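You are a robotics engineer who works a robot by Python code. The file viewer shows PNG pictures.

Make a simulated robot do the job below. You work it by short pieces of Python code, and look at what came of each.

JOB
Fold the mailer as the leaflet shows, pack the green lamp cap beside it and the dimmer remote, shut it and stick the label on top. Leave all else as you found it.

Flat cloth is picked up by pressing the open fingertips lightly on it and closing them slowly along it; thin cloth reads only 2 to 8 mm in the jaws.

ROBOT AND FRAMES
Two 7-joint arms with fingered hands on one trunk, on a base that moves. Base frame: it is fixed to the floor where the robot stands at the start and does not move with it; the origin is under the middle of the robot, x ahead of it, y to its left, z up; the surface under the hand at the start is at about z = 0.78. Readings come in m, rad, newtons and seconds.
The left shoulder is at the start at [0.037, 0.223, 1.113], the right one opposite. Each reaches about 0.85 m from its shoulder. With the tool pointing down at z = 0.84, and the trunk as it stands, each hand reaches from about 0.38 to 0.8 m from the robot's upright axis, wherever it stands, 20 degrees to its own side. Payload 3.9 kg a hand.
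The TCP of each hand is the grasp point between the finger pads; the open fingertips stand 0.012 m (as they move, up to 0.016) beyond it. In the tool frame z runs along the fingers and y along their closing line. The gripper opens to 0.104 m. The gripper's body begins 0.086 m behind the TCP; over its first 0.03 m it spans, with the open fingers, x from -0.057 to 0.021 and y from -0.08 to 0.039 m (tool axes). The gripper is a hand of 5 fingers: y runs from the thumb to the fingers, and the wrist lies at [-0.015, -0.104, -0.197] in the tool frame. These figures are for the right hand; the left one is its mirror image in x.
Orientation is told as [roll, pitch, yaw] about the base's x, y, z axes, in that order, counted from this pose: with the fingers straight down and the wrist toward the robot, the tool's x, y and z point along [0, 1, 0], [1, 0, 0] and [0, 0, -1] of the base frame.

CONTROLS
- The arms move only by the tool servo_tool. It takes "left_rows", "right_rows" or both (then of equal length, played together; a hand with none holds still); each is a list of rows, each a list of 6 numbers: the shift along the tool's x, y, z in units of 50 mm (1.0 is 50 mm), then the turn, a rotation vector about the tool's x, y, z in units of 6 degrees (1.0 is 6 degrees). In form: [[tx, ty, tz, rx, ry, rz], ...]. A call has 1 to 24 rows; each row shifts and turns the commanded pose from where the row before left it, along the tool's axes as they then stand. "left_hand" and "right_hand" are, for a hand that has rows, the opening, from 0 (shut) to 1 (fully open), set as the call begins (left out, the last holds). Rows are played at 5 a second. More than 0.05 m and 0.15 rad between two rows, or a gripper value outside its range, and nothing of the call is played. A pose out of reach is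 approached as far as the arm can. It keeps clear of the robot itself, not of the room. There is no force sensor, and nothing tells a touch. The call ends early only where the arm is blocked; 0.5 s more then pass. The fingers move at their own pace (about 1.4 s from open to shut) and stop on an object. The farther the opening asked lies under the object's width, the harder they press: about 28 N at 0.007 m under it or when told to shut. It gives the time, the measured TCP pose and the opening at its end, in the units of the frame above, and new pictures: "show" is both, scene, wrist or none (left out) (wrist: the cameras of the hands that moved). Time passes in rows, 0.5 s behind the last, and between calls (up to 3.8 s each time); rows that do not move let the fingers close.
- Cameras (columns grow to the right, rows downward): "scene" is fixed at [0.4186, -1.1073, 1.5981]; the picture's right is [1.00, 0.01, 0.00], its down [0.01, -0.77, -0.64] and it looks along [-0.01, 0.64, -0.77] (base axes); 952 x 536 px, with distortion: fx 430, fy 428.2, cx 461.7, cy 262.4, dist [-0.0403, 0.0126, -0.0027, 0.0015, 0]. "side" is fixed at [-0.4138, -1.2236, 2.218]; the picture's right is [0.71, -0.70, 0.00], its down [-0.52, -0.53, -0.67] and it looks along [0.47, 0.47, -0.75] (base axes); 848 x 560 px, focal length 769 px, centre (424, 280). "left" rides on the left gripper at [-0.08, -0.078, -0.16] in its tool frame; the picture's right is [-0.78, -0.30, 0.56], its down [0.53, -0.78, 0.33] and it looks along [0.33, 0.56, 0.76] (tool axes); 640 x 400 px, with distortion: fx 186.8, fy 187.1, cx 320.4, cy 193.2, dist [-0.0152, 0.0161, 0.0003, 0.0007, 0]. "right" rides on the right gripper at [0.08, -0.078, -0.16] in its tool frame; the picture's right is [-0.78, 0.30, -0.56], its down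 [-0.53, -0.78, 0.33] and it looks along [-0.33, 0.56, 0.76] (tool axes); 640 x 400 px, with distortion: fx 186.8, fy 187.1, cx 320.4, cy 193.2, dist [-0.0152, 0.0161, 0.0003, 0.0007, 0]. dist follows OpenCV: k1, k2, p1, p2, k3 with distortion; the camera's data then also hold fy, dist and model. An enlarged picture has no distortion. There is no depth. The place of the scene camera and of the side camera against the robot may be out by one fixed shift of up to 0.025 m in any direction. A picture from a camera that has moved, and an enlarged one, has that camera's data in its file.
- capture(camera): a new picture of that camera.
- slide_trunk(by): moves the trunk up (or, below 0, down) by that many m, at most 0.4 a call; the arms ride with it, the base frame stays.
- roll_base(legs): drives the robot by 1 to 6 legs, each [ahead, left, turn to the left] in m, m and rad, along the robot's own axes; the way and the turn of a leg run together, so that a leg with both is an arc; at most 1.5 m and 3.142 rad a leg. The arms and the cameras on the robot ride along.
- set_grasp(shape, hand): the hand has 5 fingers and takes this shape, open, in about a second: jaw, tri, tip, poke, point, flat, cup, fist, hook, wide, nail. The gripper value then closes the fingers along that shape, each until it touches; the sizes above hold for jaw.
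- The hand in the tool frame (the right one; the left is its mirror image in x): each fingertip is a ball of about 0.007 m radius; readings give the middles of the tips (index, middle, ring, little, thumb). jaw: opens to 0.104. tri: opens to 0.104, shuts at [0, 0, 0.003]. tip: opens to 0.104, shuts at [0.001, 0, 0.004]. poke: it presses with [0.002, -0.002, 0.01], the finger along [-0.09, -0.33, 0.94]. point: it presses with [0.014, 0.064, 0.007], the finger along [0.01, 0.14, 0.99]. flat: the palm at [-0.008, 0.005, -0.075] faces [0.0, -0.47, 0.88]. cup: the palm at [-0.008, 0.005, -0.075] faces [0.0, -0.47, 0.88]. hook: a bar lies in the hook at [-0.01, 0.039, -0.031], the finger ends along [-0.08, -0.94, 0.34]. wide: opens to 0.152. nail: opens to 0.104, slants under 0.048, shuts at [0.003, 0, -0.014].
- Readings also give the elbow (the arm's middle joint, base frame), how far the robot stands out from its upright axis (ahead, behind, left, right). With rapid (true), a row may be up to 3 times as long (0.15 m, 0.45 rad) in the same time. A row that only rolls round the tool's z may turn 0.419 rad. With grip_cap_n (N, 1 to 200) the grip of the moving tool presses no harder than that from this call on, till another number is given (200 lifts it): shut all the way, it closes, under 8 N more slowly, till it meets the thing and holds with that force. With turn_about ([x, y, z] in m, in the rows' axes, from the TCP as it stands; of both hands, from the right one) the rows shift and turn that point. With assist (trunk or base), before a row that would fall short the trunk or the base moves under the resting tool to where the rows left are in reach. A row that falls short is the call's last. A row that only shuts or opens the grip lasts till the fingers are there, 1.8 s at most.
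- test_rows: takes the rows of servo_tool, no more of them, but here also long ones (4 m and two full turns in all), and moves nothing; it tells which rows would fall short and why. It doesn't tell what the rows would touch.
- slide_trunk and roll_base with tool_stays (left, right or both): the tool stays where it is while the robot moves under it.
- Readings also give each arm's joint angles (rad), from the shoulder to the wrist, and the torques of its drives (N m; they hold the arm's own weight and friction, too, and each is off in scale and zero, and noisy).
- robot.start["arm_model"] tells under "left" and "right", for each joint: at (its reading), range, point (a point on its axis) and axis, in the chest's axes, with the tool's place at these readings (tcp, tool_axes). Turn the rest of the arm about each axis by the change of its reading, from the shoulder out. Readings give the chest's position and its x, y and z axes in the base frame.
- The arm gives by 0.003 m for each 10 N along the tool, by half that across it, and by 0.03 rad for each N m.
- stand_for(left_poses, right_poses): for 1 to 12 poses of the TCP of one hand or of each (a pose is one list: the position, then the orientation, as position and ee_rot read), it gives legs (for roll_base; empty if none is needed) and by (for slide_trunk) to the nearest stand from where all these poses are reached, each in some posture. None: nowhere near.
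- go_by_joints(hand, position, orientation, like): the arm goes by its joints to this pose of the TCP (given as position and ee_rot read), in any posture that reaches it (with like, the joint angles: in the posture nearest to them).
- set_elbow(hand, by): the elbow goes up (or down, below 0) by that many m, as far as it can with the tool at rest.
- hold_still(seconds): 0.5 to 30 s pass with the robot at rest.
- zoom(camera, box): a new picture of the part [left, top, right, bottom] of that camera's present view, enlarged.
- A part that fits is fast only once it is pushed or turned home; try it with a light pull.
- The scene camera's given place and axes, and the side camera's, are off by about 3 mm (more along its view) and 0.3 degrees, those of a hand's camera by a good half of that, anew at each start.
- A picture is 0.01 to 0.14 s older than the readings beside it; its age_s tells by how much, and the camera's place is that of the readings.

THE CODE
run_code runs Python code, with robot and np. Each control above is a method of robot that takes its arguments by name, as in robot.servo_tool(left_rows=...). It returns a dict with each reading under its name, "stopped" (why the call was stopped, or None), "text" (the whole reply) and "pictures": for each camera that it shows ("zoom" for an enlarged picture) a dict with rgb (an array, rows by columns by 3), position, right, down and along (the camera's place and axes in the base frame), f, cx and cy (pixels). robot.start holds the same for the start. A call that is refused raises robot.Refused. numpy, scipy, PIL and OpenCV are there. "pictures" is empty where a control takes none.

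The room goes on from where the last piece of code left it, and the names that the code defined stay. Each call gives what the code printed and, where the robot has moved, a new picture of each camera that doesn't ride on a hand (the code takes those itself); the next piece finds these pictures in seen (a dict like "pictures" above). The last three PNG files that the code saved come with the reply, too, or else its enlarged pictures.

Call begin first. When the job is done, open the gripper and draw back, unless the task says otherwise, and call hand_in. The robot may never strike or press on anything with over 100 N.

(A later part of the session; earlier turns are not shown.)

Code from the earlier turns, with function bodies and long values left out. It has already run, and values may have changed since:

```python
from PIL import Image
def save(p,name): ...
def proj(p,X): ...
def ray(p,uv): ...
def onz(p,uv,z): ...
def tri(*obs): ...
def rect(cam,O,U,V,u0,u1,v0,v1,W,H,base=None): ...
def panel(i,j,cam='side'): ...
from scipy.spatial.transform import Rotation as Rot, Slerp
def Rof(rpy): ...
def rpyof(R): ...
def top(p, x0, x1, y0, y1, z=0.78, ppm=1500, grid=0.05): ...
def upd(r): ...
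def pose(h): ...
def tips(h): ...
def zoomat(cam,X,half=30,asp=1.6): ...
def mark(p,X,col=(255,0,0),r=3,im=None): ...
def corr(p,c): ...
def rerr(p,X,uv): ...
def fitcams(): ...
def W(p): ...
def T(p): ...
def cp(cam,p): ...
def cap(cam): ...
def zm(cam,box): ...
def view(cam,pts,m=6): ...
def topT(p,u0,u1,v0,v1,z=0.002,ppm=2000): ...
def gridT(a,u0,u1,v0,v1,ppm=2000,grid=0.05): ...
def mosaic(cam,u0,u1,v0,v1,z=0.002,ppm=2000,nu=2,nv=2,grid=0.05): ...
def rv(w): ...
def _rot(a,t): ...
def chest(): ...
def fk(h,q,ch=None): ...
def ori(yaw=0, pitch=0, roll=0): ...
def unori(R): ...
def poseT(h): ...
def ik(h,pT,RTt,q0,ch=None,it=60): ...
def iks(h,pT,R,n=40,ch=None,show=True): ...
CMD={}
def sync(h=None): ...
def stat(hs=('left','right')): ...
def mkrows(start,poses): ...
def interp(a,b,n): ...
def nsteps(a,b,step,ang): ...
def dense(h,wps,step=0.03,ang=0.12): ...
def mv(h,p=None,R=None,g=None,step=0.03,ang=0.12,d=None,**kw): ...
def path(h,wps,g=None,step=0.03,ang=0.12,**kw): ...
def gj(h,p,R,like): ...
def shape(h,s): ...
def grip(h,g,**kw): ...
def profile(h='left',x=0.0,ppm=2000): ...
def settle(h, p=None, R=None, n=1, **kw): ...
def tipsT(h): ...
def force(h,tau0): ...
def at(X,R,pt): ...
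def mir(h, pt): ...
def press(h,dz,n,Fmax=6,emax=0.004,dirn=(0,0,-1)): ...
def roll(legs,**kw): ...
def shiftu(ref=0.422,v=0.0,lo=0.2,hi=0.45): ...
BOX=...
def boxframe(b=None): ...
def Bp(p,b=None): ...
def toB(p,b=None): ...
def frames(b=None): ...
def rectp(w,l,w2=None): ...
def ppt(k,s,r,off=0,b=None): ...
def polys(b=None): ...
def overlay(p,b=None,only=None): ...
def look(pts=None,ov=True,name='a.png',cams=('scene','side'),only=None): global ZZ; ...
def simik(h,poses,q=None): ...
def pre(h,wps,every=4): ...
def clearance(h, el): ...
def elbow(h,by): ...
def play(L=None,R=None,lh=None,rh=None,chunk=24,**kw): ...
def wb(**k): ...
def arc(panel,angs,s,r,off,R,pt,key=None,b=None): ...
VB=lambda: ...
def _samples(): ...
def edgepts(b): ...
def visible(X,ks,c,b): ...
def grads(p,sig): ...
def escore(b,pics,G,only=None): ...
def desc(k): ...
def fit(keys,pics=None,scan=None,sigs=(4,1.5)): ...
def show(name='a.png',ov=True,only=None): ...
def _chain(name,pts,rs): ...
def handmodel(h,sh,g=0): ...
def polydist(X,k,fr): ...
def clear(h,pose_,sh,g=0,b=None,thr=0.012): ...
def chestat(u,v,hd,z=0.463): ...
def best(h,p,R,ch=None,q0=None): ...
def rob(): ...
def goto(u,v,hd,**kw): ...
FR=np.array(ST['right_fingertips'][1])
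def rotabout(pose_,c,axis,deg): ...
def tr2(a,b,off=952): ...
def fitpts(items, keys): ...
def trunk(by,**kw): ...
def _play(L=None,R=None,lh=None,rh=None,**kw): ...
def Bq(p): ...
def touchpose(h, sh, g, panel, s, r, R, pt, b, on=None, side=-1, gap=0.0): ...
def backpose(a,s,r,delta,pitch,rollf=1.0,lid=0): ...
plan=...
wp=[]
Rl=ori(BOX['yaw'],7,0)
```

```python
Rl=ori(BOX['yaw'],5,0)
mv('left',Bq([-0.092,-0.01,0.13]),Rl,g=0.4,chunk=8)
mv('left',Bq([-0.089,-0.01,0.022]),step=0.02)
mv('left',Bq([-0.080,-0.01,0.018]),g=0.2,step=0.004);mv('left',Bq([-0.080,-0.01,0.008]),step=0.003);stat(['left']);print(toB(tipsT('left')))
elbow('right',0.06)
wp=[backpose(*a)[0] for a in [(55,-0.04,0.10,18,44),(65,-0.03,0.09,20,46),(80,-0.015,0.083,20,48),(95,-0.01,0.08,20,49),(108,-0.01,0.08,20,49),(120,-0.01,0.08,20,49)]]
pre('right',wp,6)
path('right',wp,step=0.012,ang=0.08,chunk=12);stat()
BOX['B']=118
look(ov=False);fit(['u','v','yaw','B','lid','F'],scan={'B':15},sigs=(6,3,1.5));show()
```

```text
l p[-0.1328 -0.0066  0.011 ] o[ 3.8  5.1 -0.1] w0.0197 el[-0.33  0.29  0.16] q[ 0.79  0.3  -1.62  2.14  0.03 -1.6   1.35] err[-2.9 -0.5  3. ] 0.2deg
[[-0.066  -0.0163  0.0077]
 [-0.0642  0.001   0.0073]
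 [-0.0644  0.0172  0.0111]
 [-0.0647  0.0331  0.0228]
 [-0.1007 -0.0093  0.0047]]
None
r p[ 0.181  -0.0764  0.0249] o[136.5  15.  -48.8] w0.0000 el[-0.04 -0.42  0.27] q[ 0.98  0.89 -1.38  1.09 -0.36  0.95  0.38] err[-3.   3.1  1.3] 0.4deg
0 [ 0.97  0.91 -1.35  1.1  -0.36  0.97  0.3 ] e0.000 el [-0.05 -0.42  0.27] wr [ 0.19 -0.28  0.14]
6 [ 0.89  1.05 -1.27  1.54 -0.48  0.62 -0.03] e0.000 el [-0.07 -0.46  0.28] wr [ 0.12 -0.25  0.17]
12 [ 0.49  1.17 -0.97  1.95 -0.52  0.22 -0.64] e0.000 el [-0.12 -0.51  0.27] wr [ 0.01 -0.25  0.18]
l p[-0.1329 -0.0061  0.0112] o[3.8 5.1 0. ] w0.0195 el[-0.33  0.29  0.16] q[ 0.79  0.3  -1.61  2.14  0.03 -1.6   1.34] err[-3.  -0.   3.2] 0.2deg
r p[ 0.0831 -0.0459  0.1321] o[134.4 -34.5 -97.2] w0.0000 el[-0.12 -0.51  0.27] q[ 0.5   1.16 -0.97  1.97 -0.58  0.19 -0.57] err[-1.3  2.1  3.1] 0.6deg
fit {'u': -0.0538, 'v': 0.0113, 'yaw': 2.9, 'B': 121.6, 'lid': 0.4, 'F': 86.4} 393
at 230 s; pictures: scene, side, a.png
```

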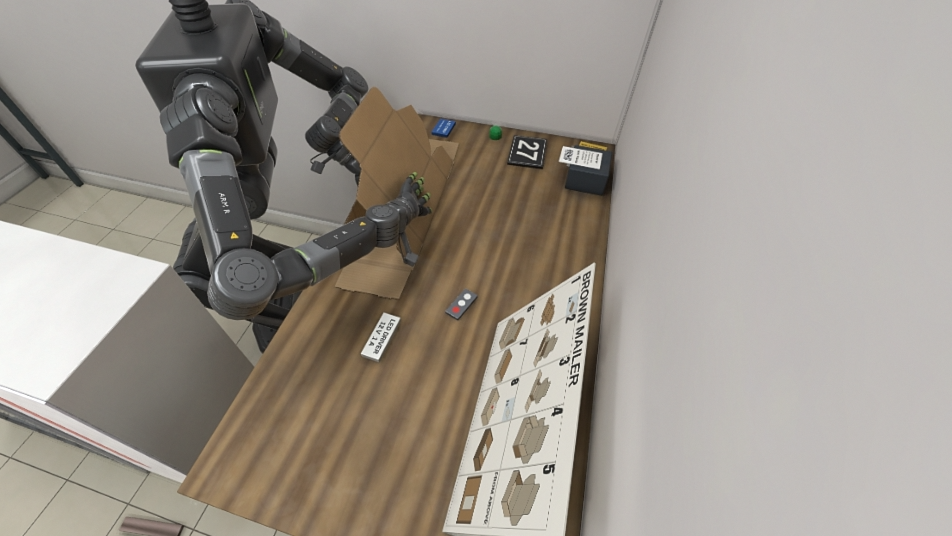

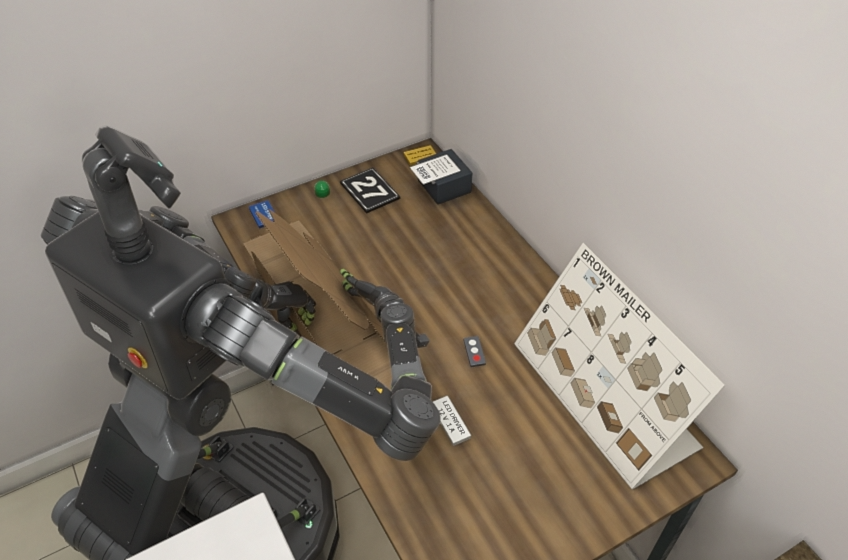

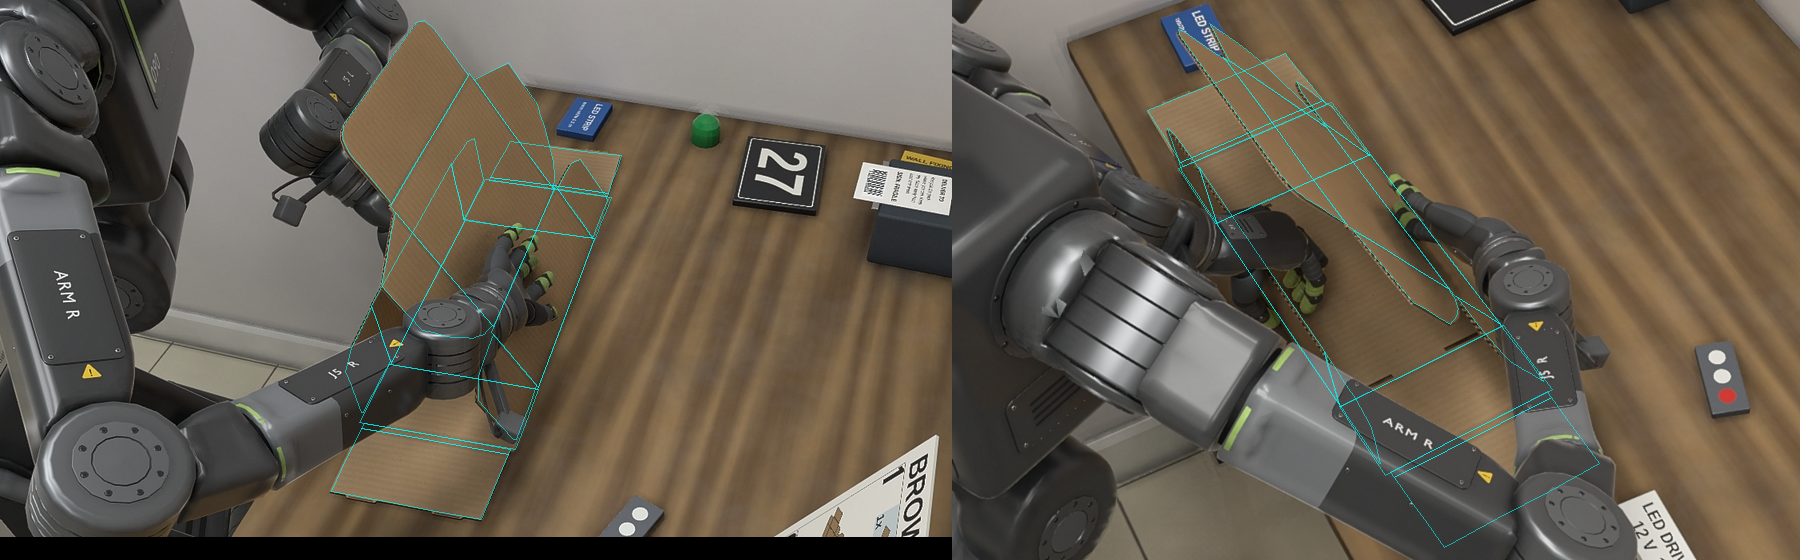

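```python
wp=[backpose(*a)[0] for a in [(130,-0.01,0.08,20,49,0.96),(139,-0.01,0.078,20,49,0.93)]]
pre('right',wp,3)
path('right',wp,step=0.01,ang=0.06,chunk=12);stat()
BOX['B']=139
look(ov=False);fit(['u','v','yaw','B','lid'],scan={'B':6,'lid':15},sigs=(4,1.5));show('b.png')
wp=[backpose(*a)[0] for a in [(120,-0.01,0.08,20,49),(100,-0.01,0.08,20,49),(75,-0.015,0.083,20,48)]]
path('right',wp,step=0.015,chunk=12)
BOX.update(B=92,lid=0)
look(ov=False);fit(['u','v','yaw','B','lid','F'],scan={'B':12},sigs=(6,3,1.5));show()
```

```text
0 [ 0.32  1.15 -0.84  2.03 -0.59  0.15 -0.71] e0.000 el [-0.14 -0.52  0.26] wr [-0.02 -0.25  0.17]
1 [ 0.19  1.12 -0.74  2.05 -0.62  0.13 -0.82] e0.000 el [-0.15 -0.52  0.24] wr [-0.04 -0.25  0.16]
l p[-0.1328 -0.0061  0.0109] o[3.8 5.2 0. ] w0.0210 el[-0.33  0.3   0.16] q[ 0.79  0.3  -1.62  2.14  0.03 -1.6   1.35] err[-2.9  0.   2.9] 0.2deg
r p[ 0.0477 -0.0477  0.1295] o[ 128.1  -40.3 -106.6] w0.0000 el[-0.15 -0.52  0.25] q[ 0.22  1.12 -0.77  2.07 -0.64  0.1  -0.78] err[-2.4  1.4  4.5] 0.5deg
fit {'u': -0.0545, 'v': 0.0119, 'yaw': 3.1, 'B': 133.4, 'lid': 0.8} 416
fit {'u': -0.0549, 'v': 0.0115, 'yaw': 2.9, 'B': 89.6, 'lid': -0.3, 'F': 86.8} 647
at 235 s; pictures: scene, side, b.png, a.png
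```

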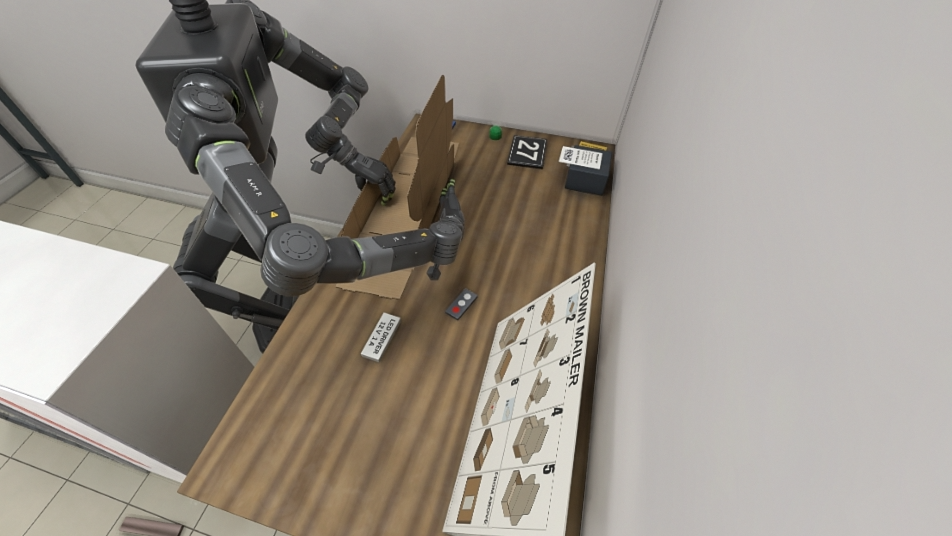

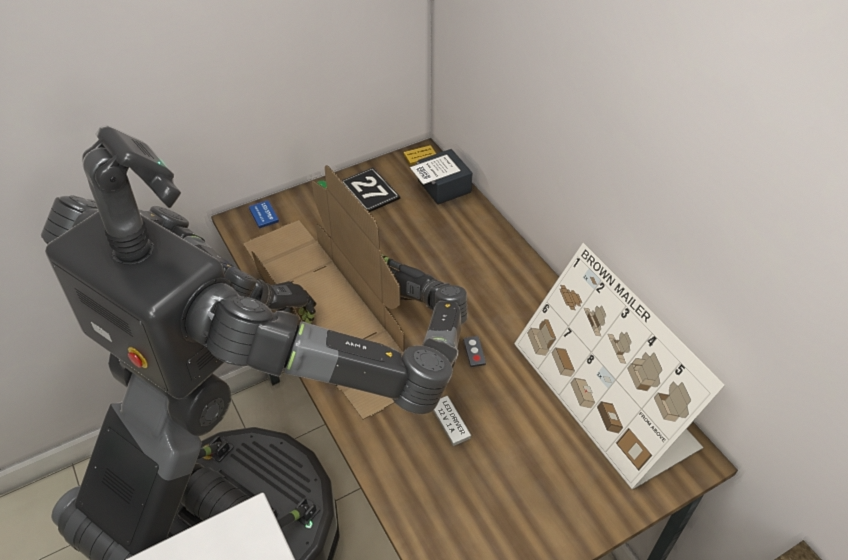

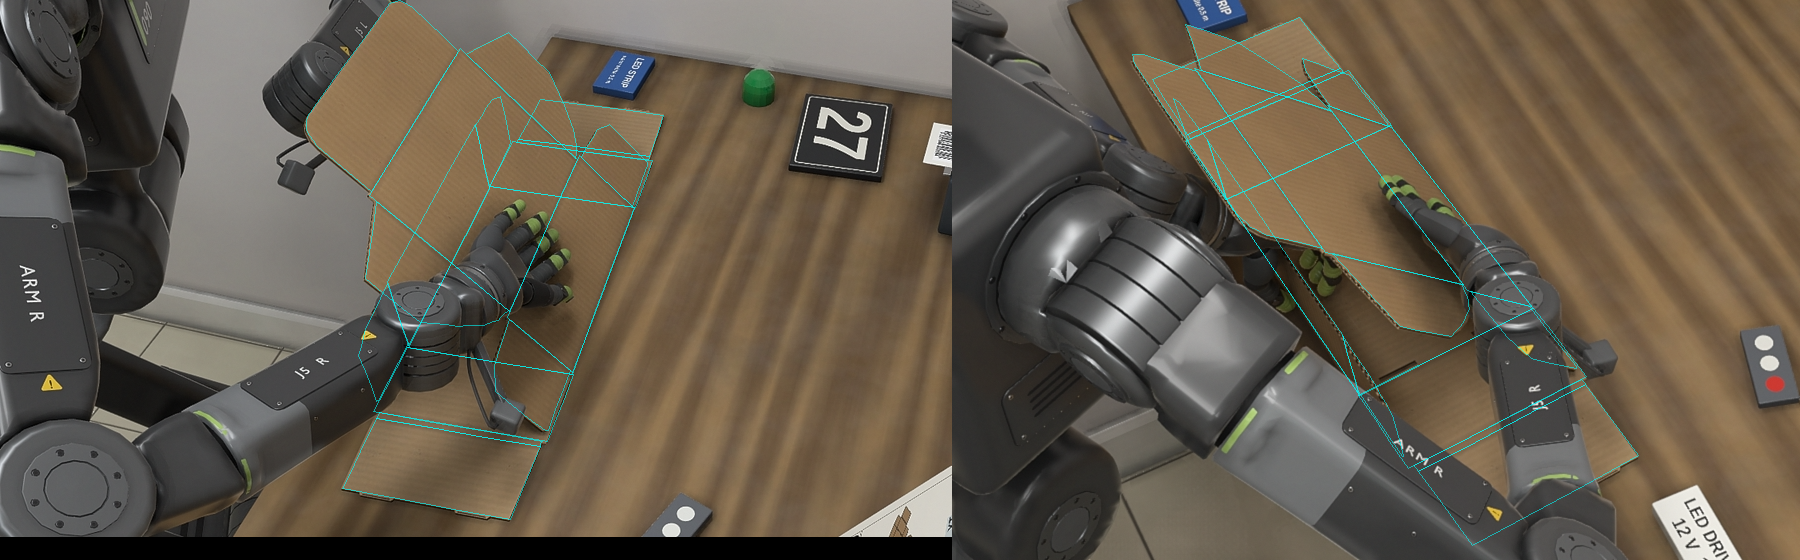

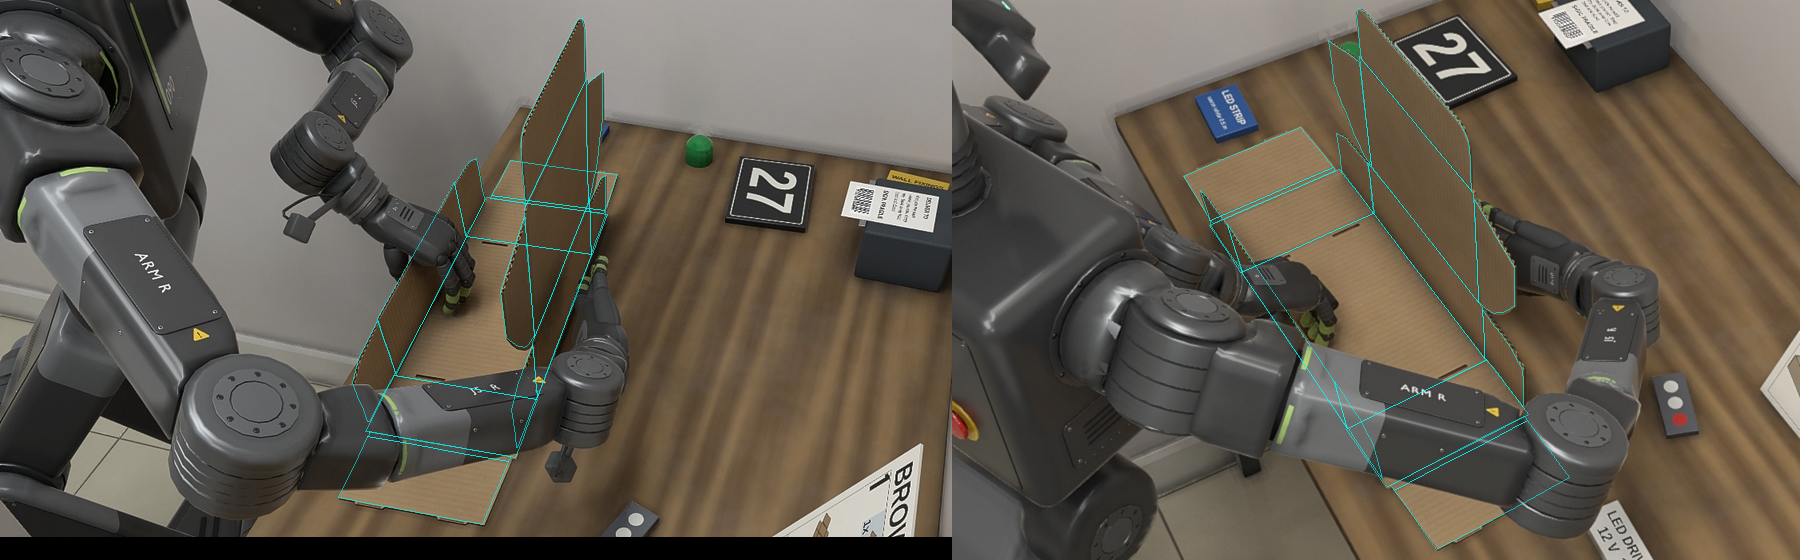

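```python
for t_ in (10,30):
    upd(robot.hold_still(seconds=t_));look(ov=False);fit(['u','v','yaw','B','lid','F'],sigs=(3,1.5))
Image.new('RGB',(8,8)).save('a.png')
```

```text
fit {'u': -0.0547, 'v': 0.0114, 'yaw': 2.9, 'B': 89.8, 'lid': -0.6, 'F': 86.4} 648
fit {'u': -0.0545, 'v': 0.0115, 'yaw': 2.9, 'B': 90.0, 'lid': -1.2, 'F': 86.6} 652
at 275 s; pictures: scene, side, a.png
```

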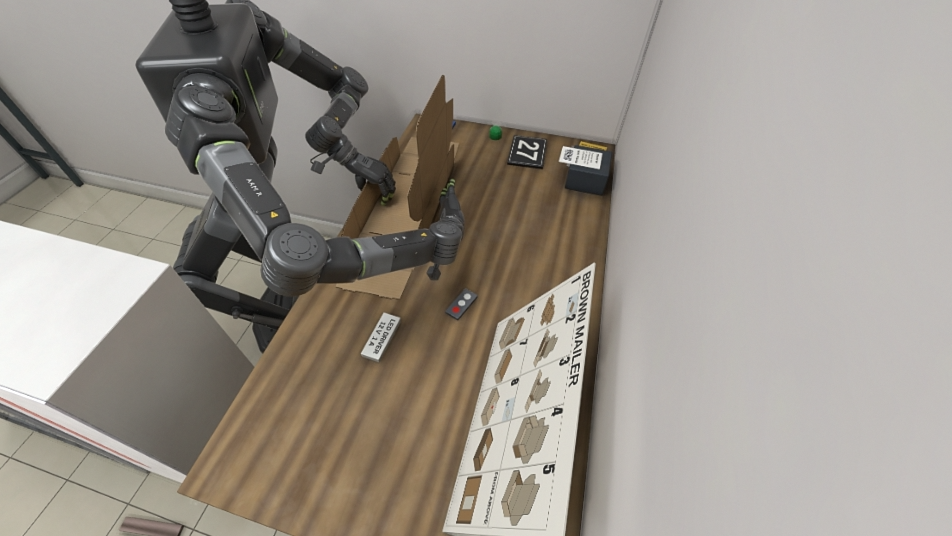

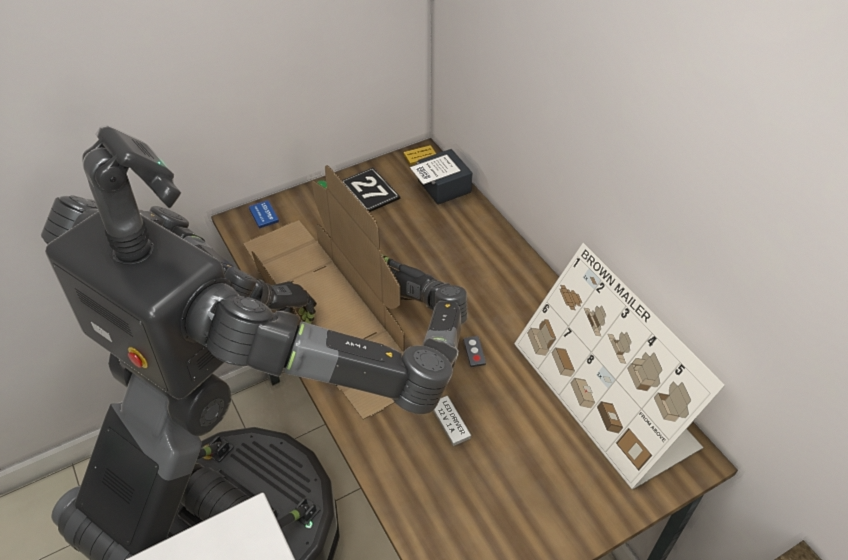

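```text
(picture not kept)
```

```python
wp=[backpose(*a)[0] for a in [(90,-0.01,0.08,20,49),(105,-0.01,0.08,20,49),(120,-0.01,0.08,20,49),(132,-0.01,0.08,20,49,0.96),(142,-0.01,0.078,20,49,0.92)]]
path('right',wp,step=0.012,ang=0.08,chunk=12);stat(['right'])
wp=[backpose(*a)[0] for a in [(120,-0.01,0.08,20,49),(100,-0.01,0.08,20,49),(75,-0.015,0.083,20,48)]]
path('right',wp,step=0.015,chunk=12)
BOX.update(B=92,lid=0)
look(ov=False);fit(['u','v','yaw','B','lid','F'],scan={'B':6},sigs=(4,1.5));show()
```

```text
r p[ 0.0444 -0.0481  0.1259] o[ 127.2  -41.  -107.7] w0.0000 el[-0.16 -0.52  0.24] q[ 0.18  1.11 -0.74  2.07 -0.6   0.1  -0.87] err[-0.3  0.9  2.2] 0.8deg
fit {'u': -0.0538, 'v': 0.0117, 'yaw': 2.7, 'B': 104.9, 'lid': -6.2, 'F': 85.6} 470
at 282 s; pictures: scene, side, a.png
```

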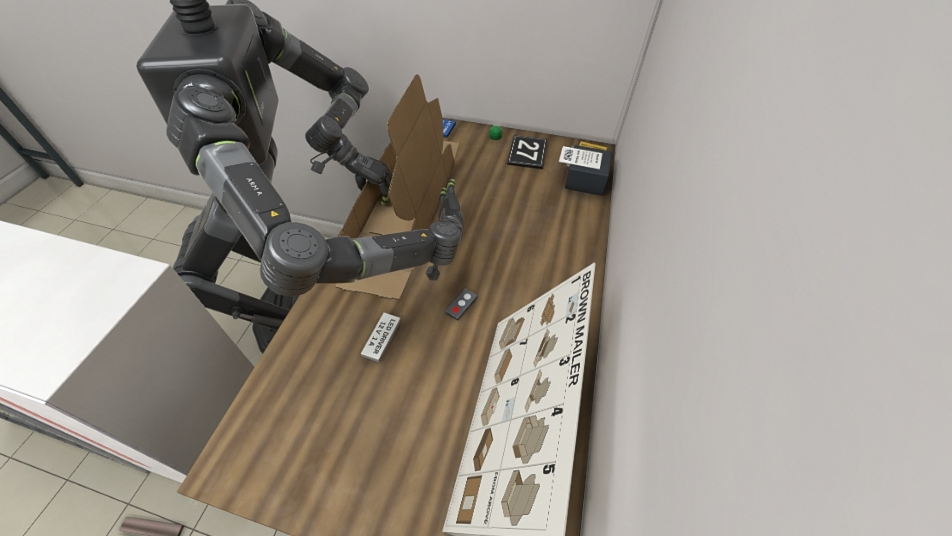

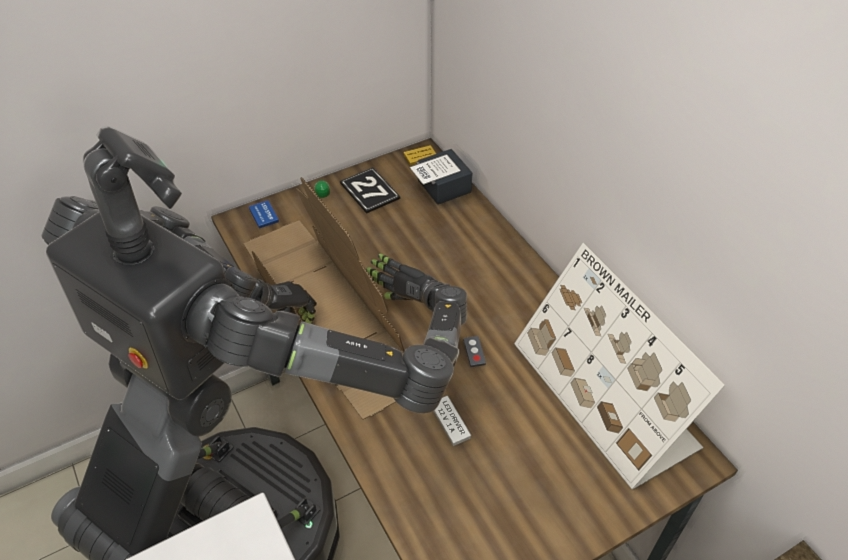

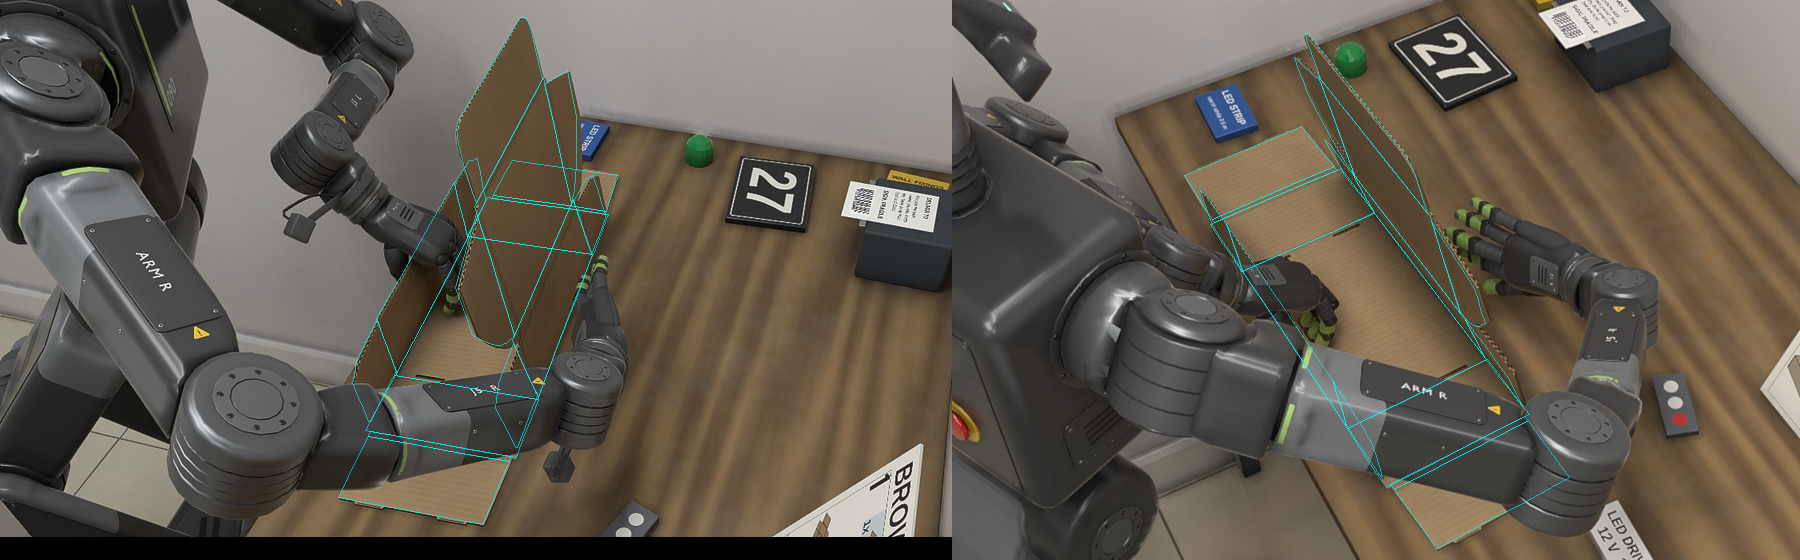

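```python
BOX.update(B=100,lid=0);fit(['B','lid','tuck'],scan={'B':5},sigs=(3,1.2))
def lidin(a,s,r,lid=0,delta=5,pitch=15,gap=0):
    b=wb(B=a,lid=lid);Q=Rot.from_euler('z',BOX['yaw'],degrees=True).as_matrix()@rv([0,-np.radians(a+lid),0])
    return touchpose('right','flat',0,'lid',s,r,Q@ori(90+delta,pitch,0),FR,b,['B','lid'],side=1,gap=gap),b
p0=CMD['right']
w1=(p0[0]+Bq([0.0,-0.23,0.04])-Bq([0,0,0]),p0[1])
pa,b=lidin(102,-0.06,0.10,gap=0.015)
w2=(pa[0]+Bq([0.10,-0.19,0.0])-Bq([0,0,0]),pa[1]);w3=(pa[0]+Bq([0.0,-0.19,0.0])-Bq([0,0,0]),pa[1])
for w in dense('right',[w1,w2,w3,pa],0.05,0.2): print(w[0].round(3),clear('right',w,'flat',thr=0.02))
pre('right',[w1,w2,w3,pa])
```

```text
fit {'B': 104.8, 'lid': -7.7, 'tuck': 7.4} 469
[ 0.159 -0.096  0.072] 
[ 0.161 -0.142  0.08 ] 
[ 0.163 -0.188  0.088] 
[ 0.166 -0.234  0.096] 
[ 0.168 -0.28   0.104] 
[ 0.161 -0.289  0.121] 
[ 0.155 -0.299  0.138] 
[ 0.148 -0.308  0.155] 
[ 0.142 -0.318  0.172] 
[ 0.135 -0.328  0.189] 
[ 0.086 -0.33   0.189] 
[ 0.036 -0.332  0.189] 
[ 0.033 -0.285  0.189] dR/middle_tip:17
[ 0.031 -0.237  0.189] dR/index_tip:18
[ 0.029 -0.19   0.189] lid/index_tip:19 dR/index_tip:19
[ 0.027 -0.143  0.189] lid/index_tip:19
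0 [ 0.98  1.07 -1.4   1.43 -0.34  0.74  0.02] e0.000 el [-0.06 -0.47  0.29] wr [ 0.14 -0.28  0.17]
4 [ 0.93  1.28 -1.35  1.38 -0.25  0.99 -0.08] e0.000 el [-0.1  -0.51  0.32] wr [ 0.14 -0.39  0.19]
8 [ 0.85  1.45 -1.33  1.35 -0.09  1.11 -0.26] e0.000 el [-0.13 -0.55  0.36] wr [ 0.12 -0.49  0.2 ]
12 [ 0.72  1.67 -1.43  1.68  0.56  0.89 -0.97] e0.000 el [-0.18 -0.57  0.4 ] wr [ 0.03 -0.5   0.2 ]
16 [ 0.72  1.77 -1.63  1.91  1.04  1.02 -1.59] e0.000 el [-0.2  -0.58  0.43] wr [-0.05 -0.49  0.18]
20 [ 0.68  1.84 -1.76  2.14  1.09  1.08 -1.84] e0.000 el [-0.21 -0.58  0.44] wr [-0.12 -0.46  0.18]
24 [ 0.75  1.62 -1.73  2.32  1.41  0.88 -2.27] e0.000 el [-0.17 -0.57  0.39] wr [-0.13 -0.35  0.18]
26 [ 0.78  1.46 -1.7   2.36  1.64  0.85 -2.53] e0.000 el [-0.14 -0.55  0.35] wr [-0.13 -0.3   0.18]
at 282 s; pictures: none, as the robot has not moved
```

```python
Rr=ori(48,35,0)
def lidpush(a,r=0.12,s=-0.05,gap=0): return touchpose('right','flat',0,'lid',s,r,Rr,FR,wb(B=a,lid=0),['lid'],side=1,gap=gap)
wp=[w1,at([0.06,-0.27,0.2],ori(80,30,-30),FR),at([-0.06,-0.22,0.21],Rr,FR),lidpush(101,gap=0.02)]
print([clear('right',w,'flat',thr=0.015) for w in dense('right',wp,0.05,0.2)]);pre('right',wp,8)
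path('right',wp,chunk=8)
def cyc(a):
    path('right',[lidpush(x) for x in np.linspace(95,a,4)],step=0.015)
    path('right',[lidpush(x) for x in np.linspace(a,104,4)],step=0.015)
    look(ov=False);fit(['u','v','yaw','B','lid','tuck'],scan={'B':15},sigs=(4,1.5))
BOX.update(B=95,lid=-2,tuck=0)
cyc(72);show()
```

```text
['', '', '', '', '', '', '', '', '', '', '', '', '', '', '', '', '', '', '', '']
0 [ 0.98  1.07 -1.4   1.43 -0.34  0.74  0.02] e0.000 el [-0.06 -0.47  0.29] wr [ 0.14 -0.28  0.17]
8 [ 0.87  1.43 -1.35  1.32 -0.12  1.15 -0.12] e0.000 el [-0.13 -0.54  0.35] wr [ 0.13 -0.49  0.2 ]
16 [ 0.74  1.85 -1.56  1.88  0.63  0.77 -0.06] e0.000 el [-0.22 -0.58  0.45] wr [-0.03 -0.51  0.22]
24 [ 0.83  2.09 -2.04  2.47  1.19  0.69 -0.38] e0.000 el [-0.29 -0.59  0.49] wr [-0.22 -0.44  0.23]
25 [ 0.83  2.09 -2.14  2.49  1.23  0.72 -0.45] e0.020 el [-0.29 -0.59  0.49] wr [-0.24 -0.44  0.23]
26 [ 0.91  2.02 -2.18  2.49  1.39  0.68 -0.62] e0.049 el [-0.28 -0.59  0.47] wr [-0.23 -0.42  0.22]
27 [ 0.98  1.94 -2.21  2.49  1.58  0.68 -0.82] e0.073 el [-0.26 -0.59  0.44] wr [-0.22 -0.4   0.21]
28 [ 1.02  1.83 -2.23  2.49  1.78  0.73 -1.01] e0.092 el [-0.23 -0.59  0.42] wr [-0.21 -0.38  0.2 ]
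29 [ 1.05  1.7  -2.24  2.49  1.95  0.82 -1.17] e0.104 el [-0.2  -0.58  0.4 ] wr [-0.2  -0.36  0.19]
30 [ 1.08  1.55 -2.23  2.49  2.09  0.94 -1.29] e0.108 el [-0.16 -0.56  0.37] wr [-0.19 -0.32  0.19]
31 [ 1.09  1.39 -2.2   2.49  2.21  1.07 -1.36] e0.103 el [-0.12 -0.54  0.34] wr [-0.19 -0.29  0.19]
32 [ 1.1   1.23 -2.16  2.49  2.32  1.18 -1.41] e0.091 el [-0.09 -0.51  0.32] wr [-0.19 -0.25  0.19]
NOTE ['right hand out of reach, approached as far as the arm can: row 2 (row 2: joint 4 at its end (1 is at the shoulder); short by 0.01 m and 0.017 rad)']
STOPPED None
r p[-0.1122 -0.2707  0.1312] o[49.2 35.1 -1.1] w0.0000 el[-0.28 -0.59  0.49] q[ 0.83  2.07 -2.12  2.51  1.25  0.72 -0.46] err[ -11.2 -158.5    6.7] 1.1deg
Traceback (most recent call last):
  File "code59", line 6, in <module>
    path('right',wp,chunk=8)
    ~~~~^^^^^^^^^^^^^^^^^^^^
  File "code13", line 48, in path
    return play(L=ps,lh=g,**kw) if h=='left' else play(R=ps,rh=g,**kw)
                                                  ~~~~^^^^^^^^^^^^^^^^
  File "code27", line 20, in play
    r=_play(L=P['left'][i:i+m] if 'left' in P else None,R=P['right'][i:i+m] if 'right' in P else None,lh=lh,rh=rh,**kw)
  File "code44", line 15, in _play
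    print('STOPPED',r['stopped']);stat(list(P));[sync(k) for k in P];raise RuntimeError('stopped')
                                                                     ^^^^^^^^^^^^^^^^^^^^^^^^^^^^^
RuntimeError: stopped
at 290 s; pictures: scene, side
```

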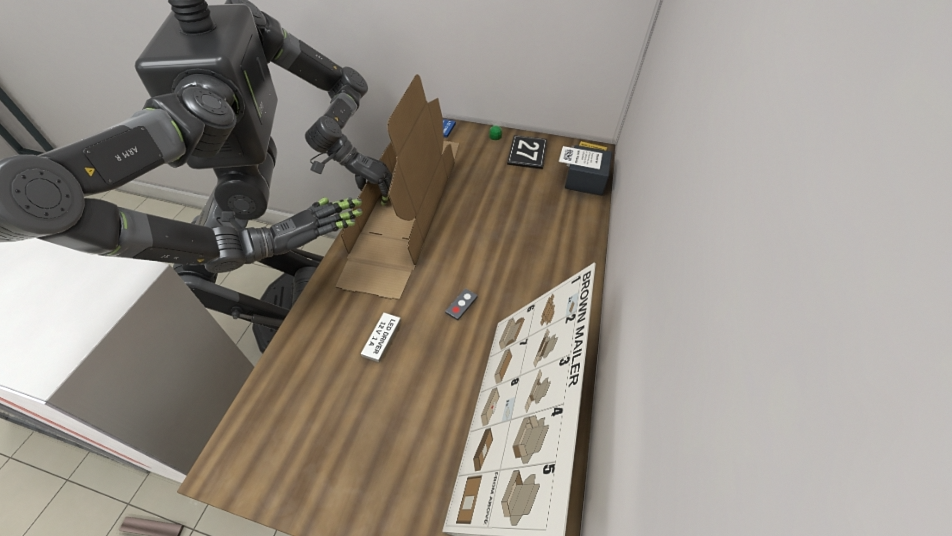

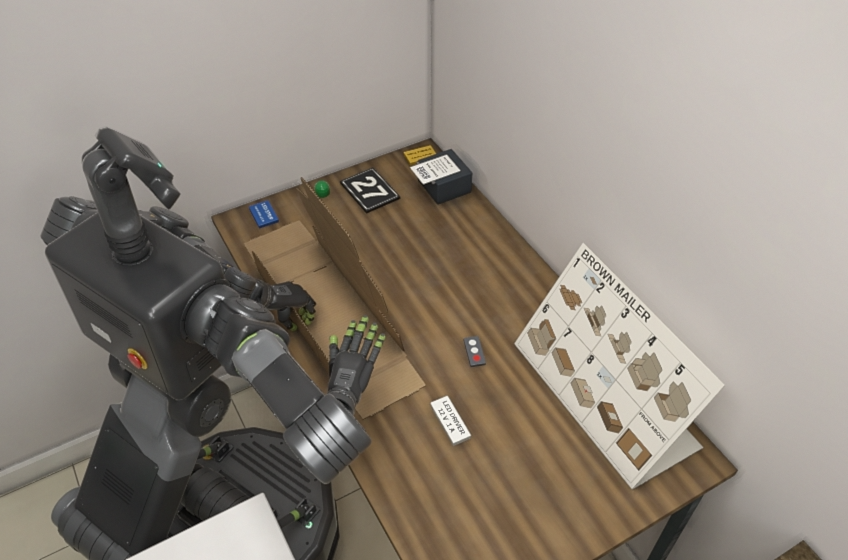

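```python
_playg=play
def play(L=None,R=None,force=False,**kw):
    if not force:
        for k,v in(('left',L),('right',R)):
            if v:
                o=simik(k,v);i=int(np.argmax([x[1] for x in o]))
                if o[i][1]>0.004: raise RuntimeError('%s path out of reach at %d/%d e=%.3f q=%s'%(k,i,len(o),o[i][1],o[i][0].round(2)))
    return _playg(L=L,R=R,**kw)
keepL=CMD['left']
goto(-0.56,-0.02,8,tool_stays='left');CMD['left']=keepL;stat()
trunk(0.05,tool_stays='both');stat()
look(ov=False);fit(['u','v','yaw','B','lid','tuck','F'],sigs=(4,1.5));show()
```

```text
None robot at [-0.5572 -0.021 ] 8.1
l p[-0.1313 -0.0077  0.0123] o[3.4 5.3 0.1] w0.0171 el[-0.34  0.29  0.18] q[ 0.86  0.23 -1.41  1.8   0.13 -1.54  1.36] err[-1.5 -1.6  4.3] 0.4deg
r p[-0.3161 -0.292   0.131 ] o[32.2 35.2 -0.9] w0.0000 el[-0.57 -0.55  0.49] q[ 0.83  2.07 -2.12  2.51  1.25  0.72 -0.46] err[0. 0. 0.] 0.0deg
None [-0.587 -0.026  0.445] [-0.343, 0.049]
l p[-0.1321 -0.0062  0.0111] o[3.5 5.2 0.3] w0.0203 el[-0.36  0.29  0.22] q[ 0.79  0.22 -1.46  1.67  0.07 -1.4   1.4 ] err[-2.3 -0.1  3.1] 0.4deg
r p[-0.3158 -0.2916  0.1305] o[32.3 35.1 -1. ] w0.0000 el[-0.54 -0.57  0.49] q[ 0.9   1.86 -2.27  2.38  1.35  0.81 -0.59] err[ 0.2  0.4 -0.5] 0.2deg
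fit {'u': -0.0519, 'v': 0.0122, 'yaw': 2.6, 'B': 106.4, 'lid': -8.9, 'tuck': 5.3, 'F': 86.0} 660
at 298 s; pictures: scene, side, a.png
```

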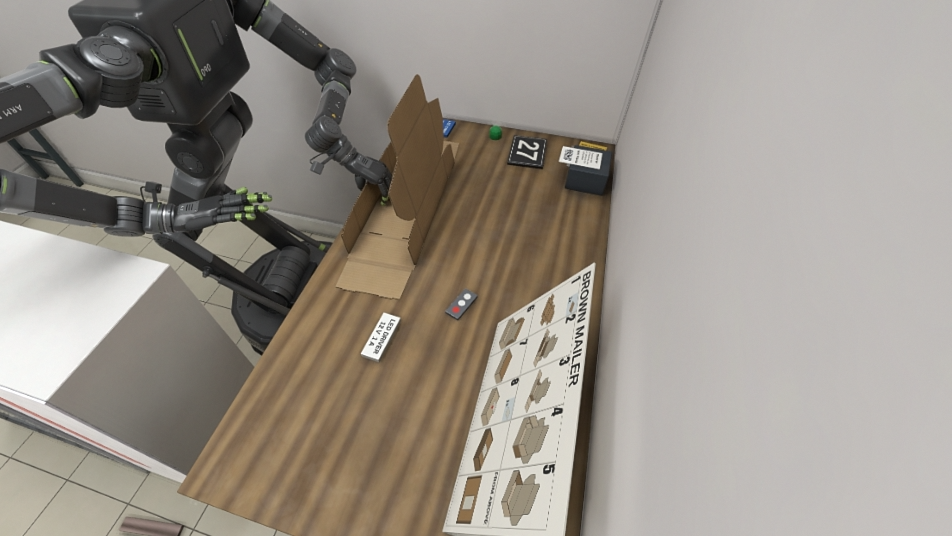

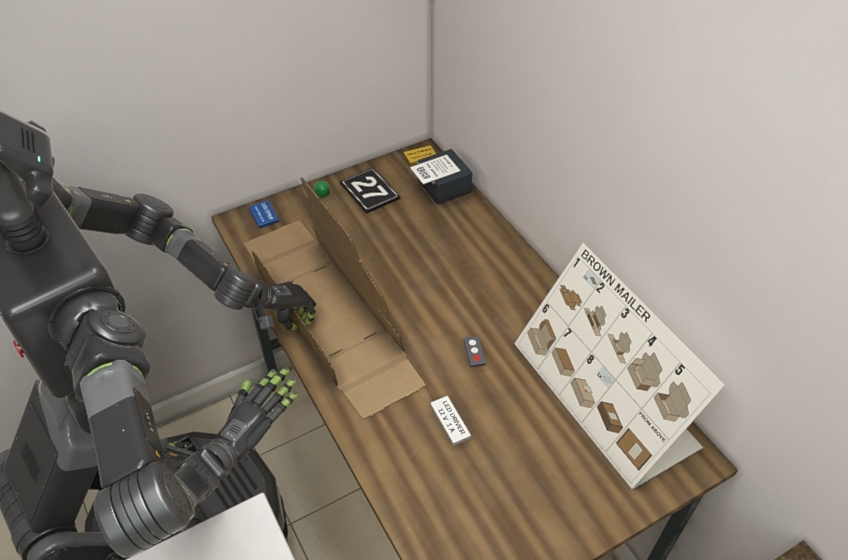

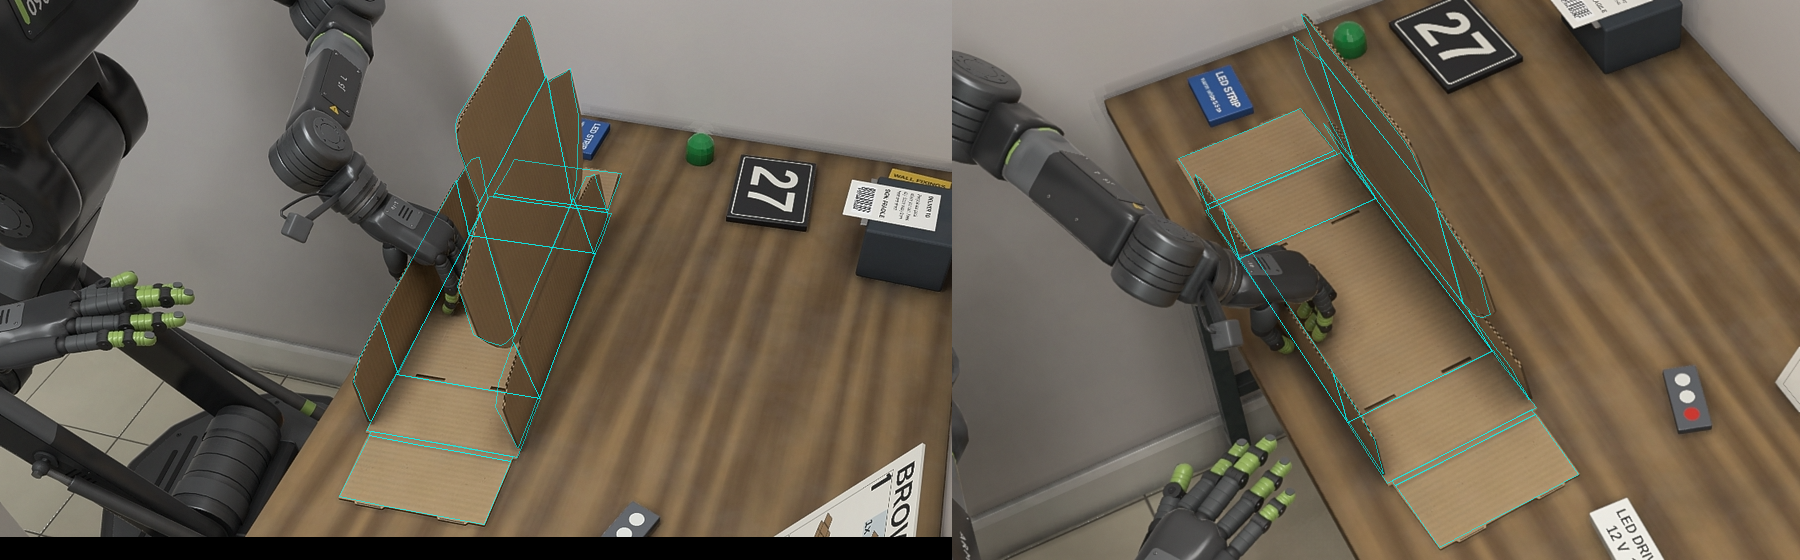

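```python
BOX.update(B=99,lid=0,tuck=0)
Rr=ori(40,35,0)
path('right',[at([-0.08,-0.15,0.21],Rr,FR),lidpush(101,gap=0.02)],chunk=8);stat(['right'])
def cyc(a):
    path('right',[lidpush(x) for x in np.linspace(95,a,4)],step=0.015)
    path('right',[lidpush(x) for x in np.linspace(a,104,4)],step=0.015)
    look(ov=False);fit(['u','v','yaw','B'],scan={'B':15},sigs=(4,1.5));fit(['B','lid'],sigs=(2,))
cyc(72);show()
```

```text
r p[-0.0991 -0.0782  0.1244] o[39.6 34.7  0. ] w0.0000 el[-0.3  -0.48  0.37] q[ 1.22  1.   -1.93  2.11  2.55  0.68 -1.26] err[ 0.3 -1.3  0.8] 0.5deg
fit {'u': -0.0512, 'v': 0.0121, 'yaw': 3.3, 'B': 111.1} 531
fit {'B': 111.5, 'lid': -0.7} 567
at 307 s; pictures: scene, side, a.png
```

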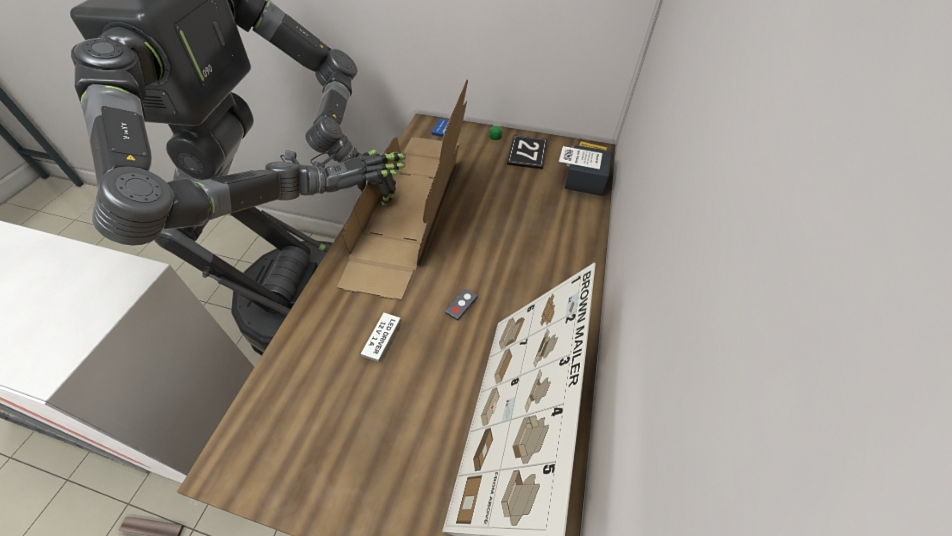

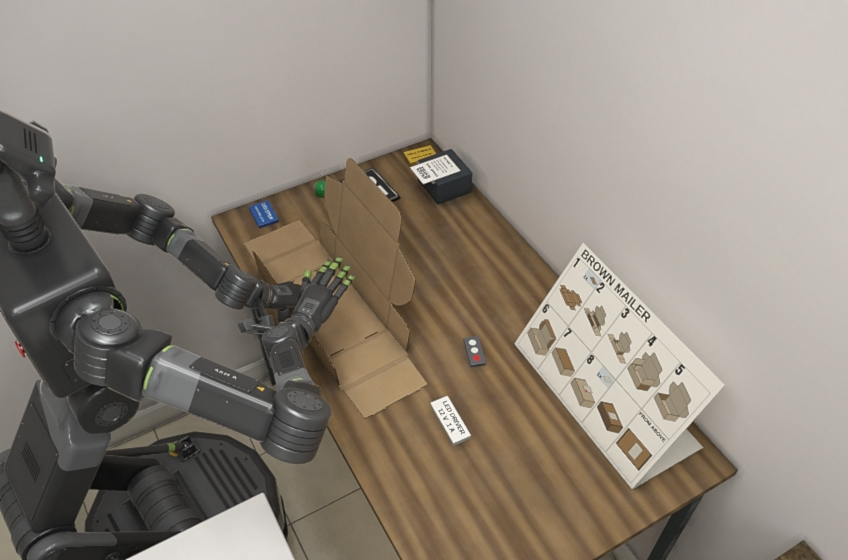

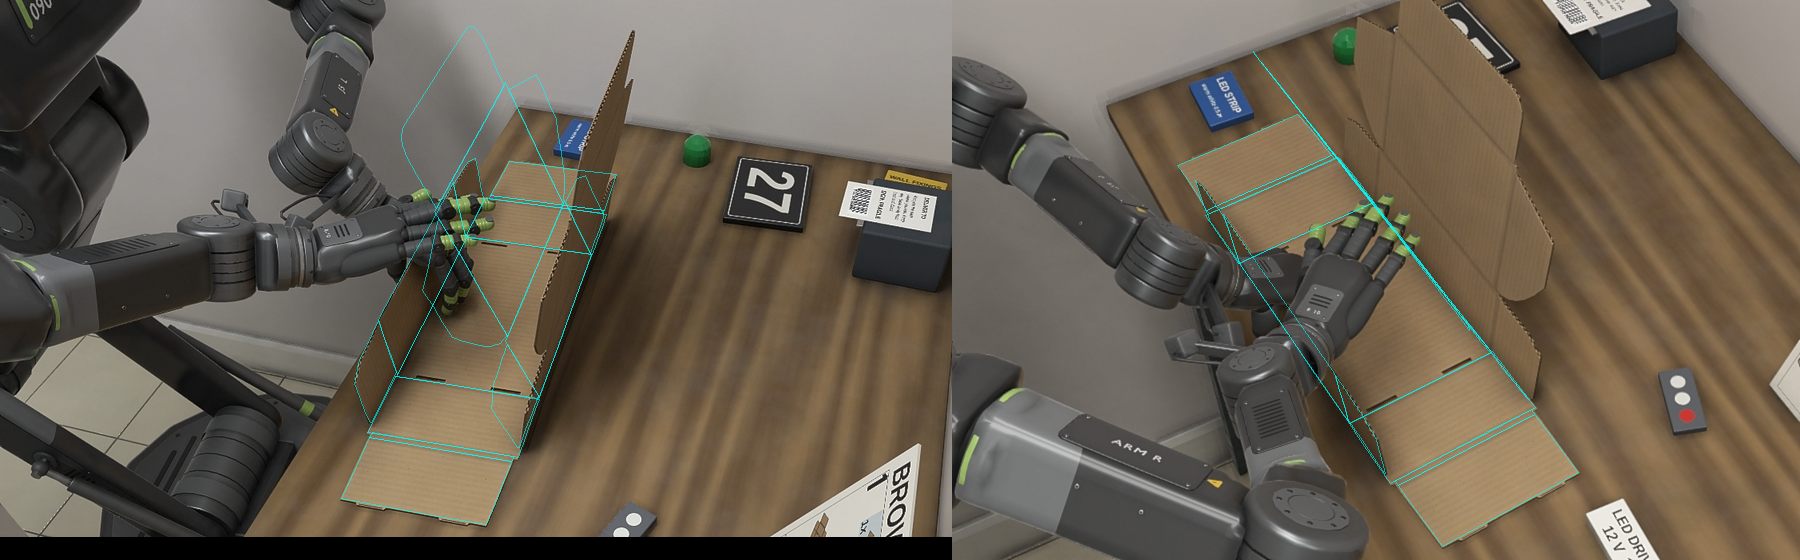

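```python
BOX.update(B=81,lid=0,tuck=0)
look(ov=False);fit(['u','v','yaw','B'],scan={'B':8},sigs=(4,1.5));fit(['B','lid','tuck','F'],sigs=(3,1.5));show()
```

```text
fit {'u': -0.0513, 'v': 0.0116, 'yaw': 3.3, 'B': 79.9} 844
fit {'B': 80.2, 'lid': -0.4, 'tuck': -0.9, 'F': 86.4} 851
at 307 s; pictures: a.png
```

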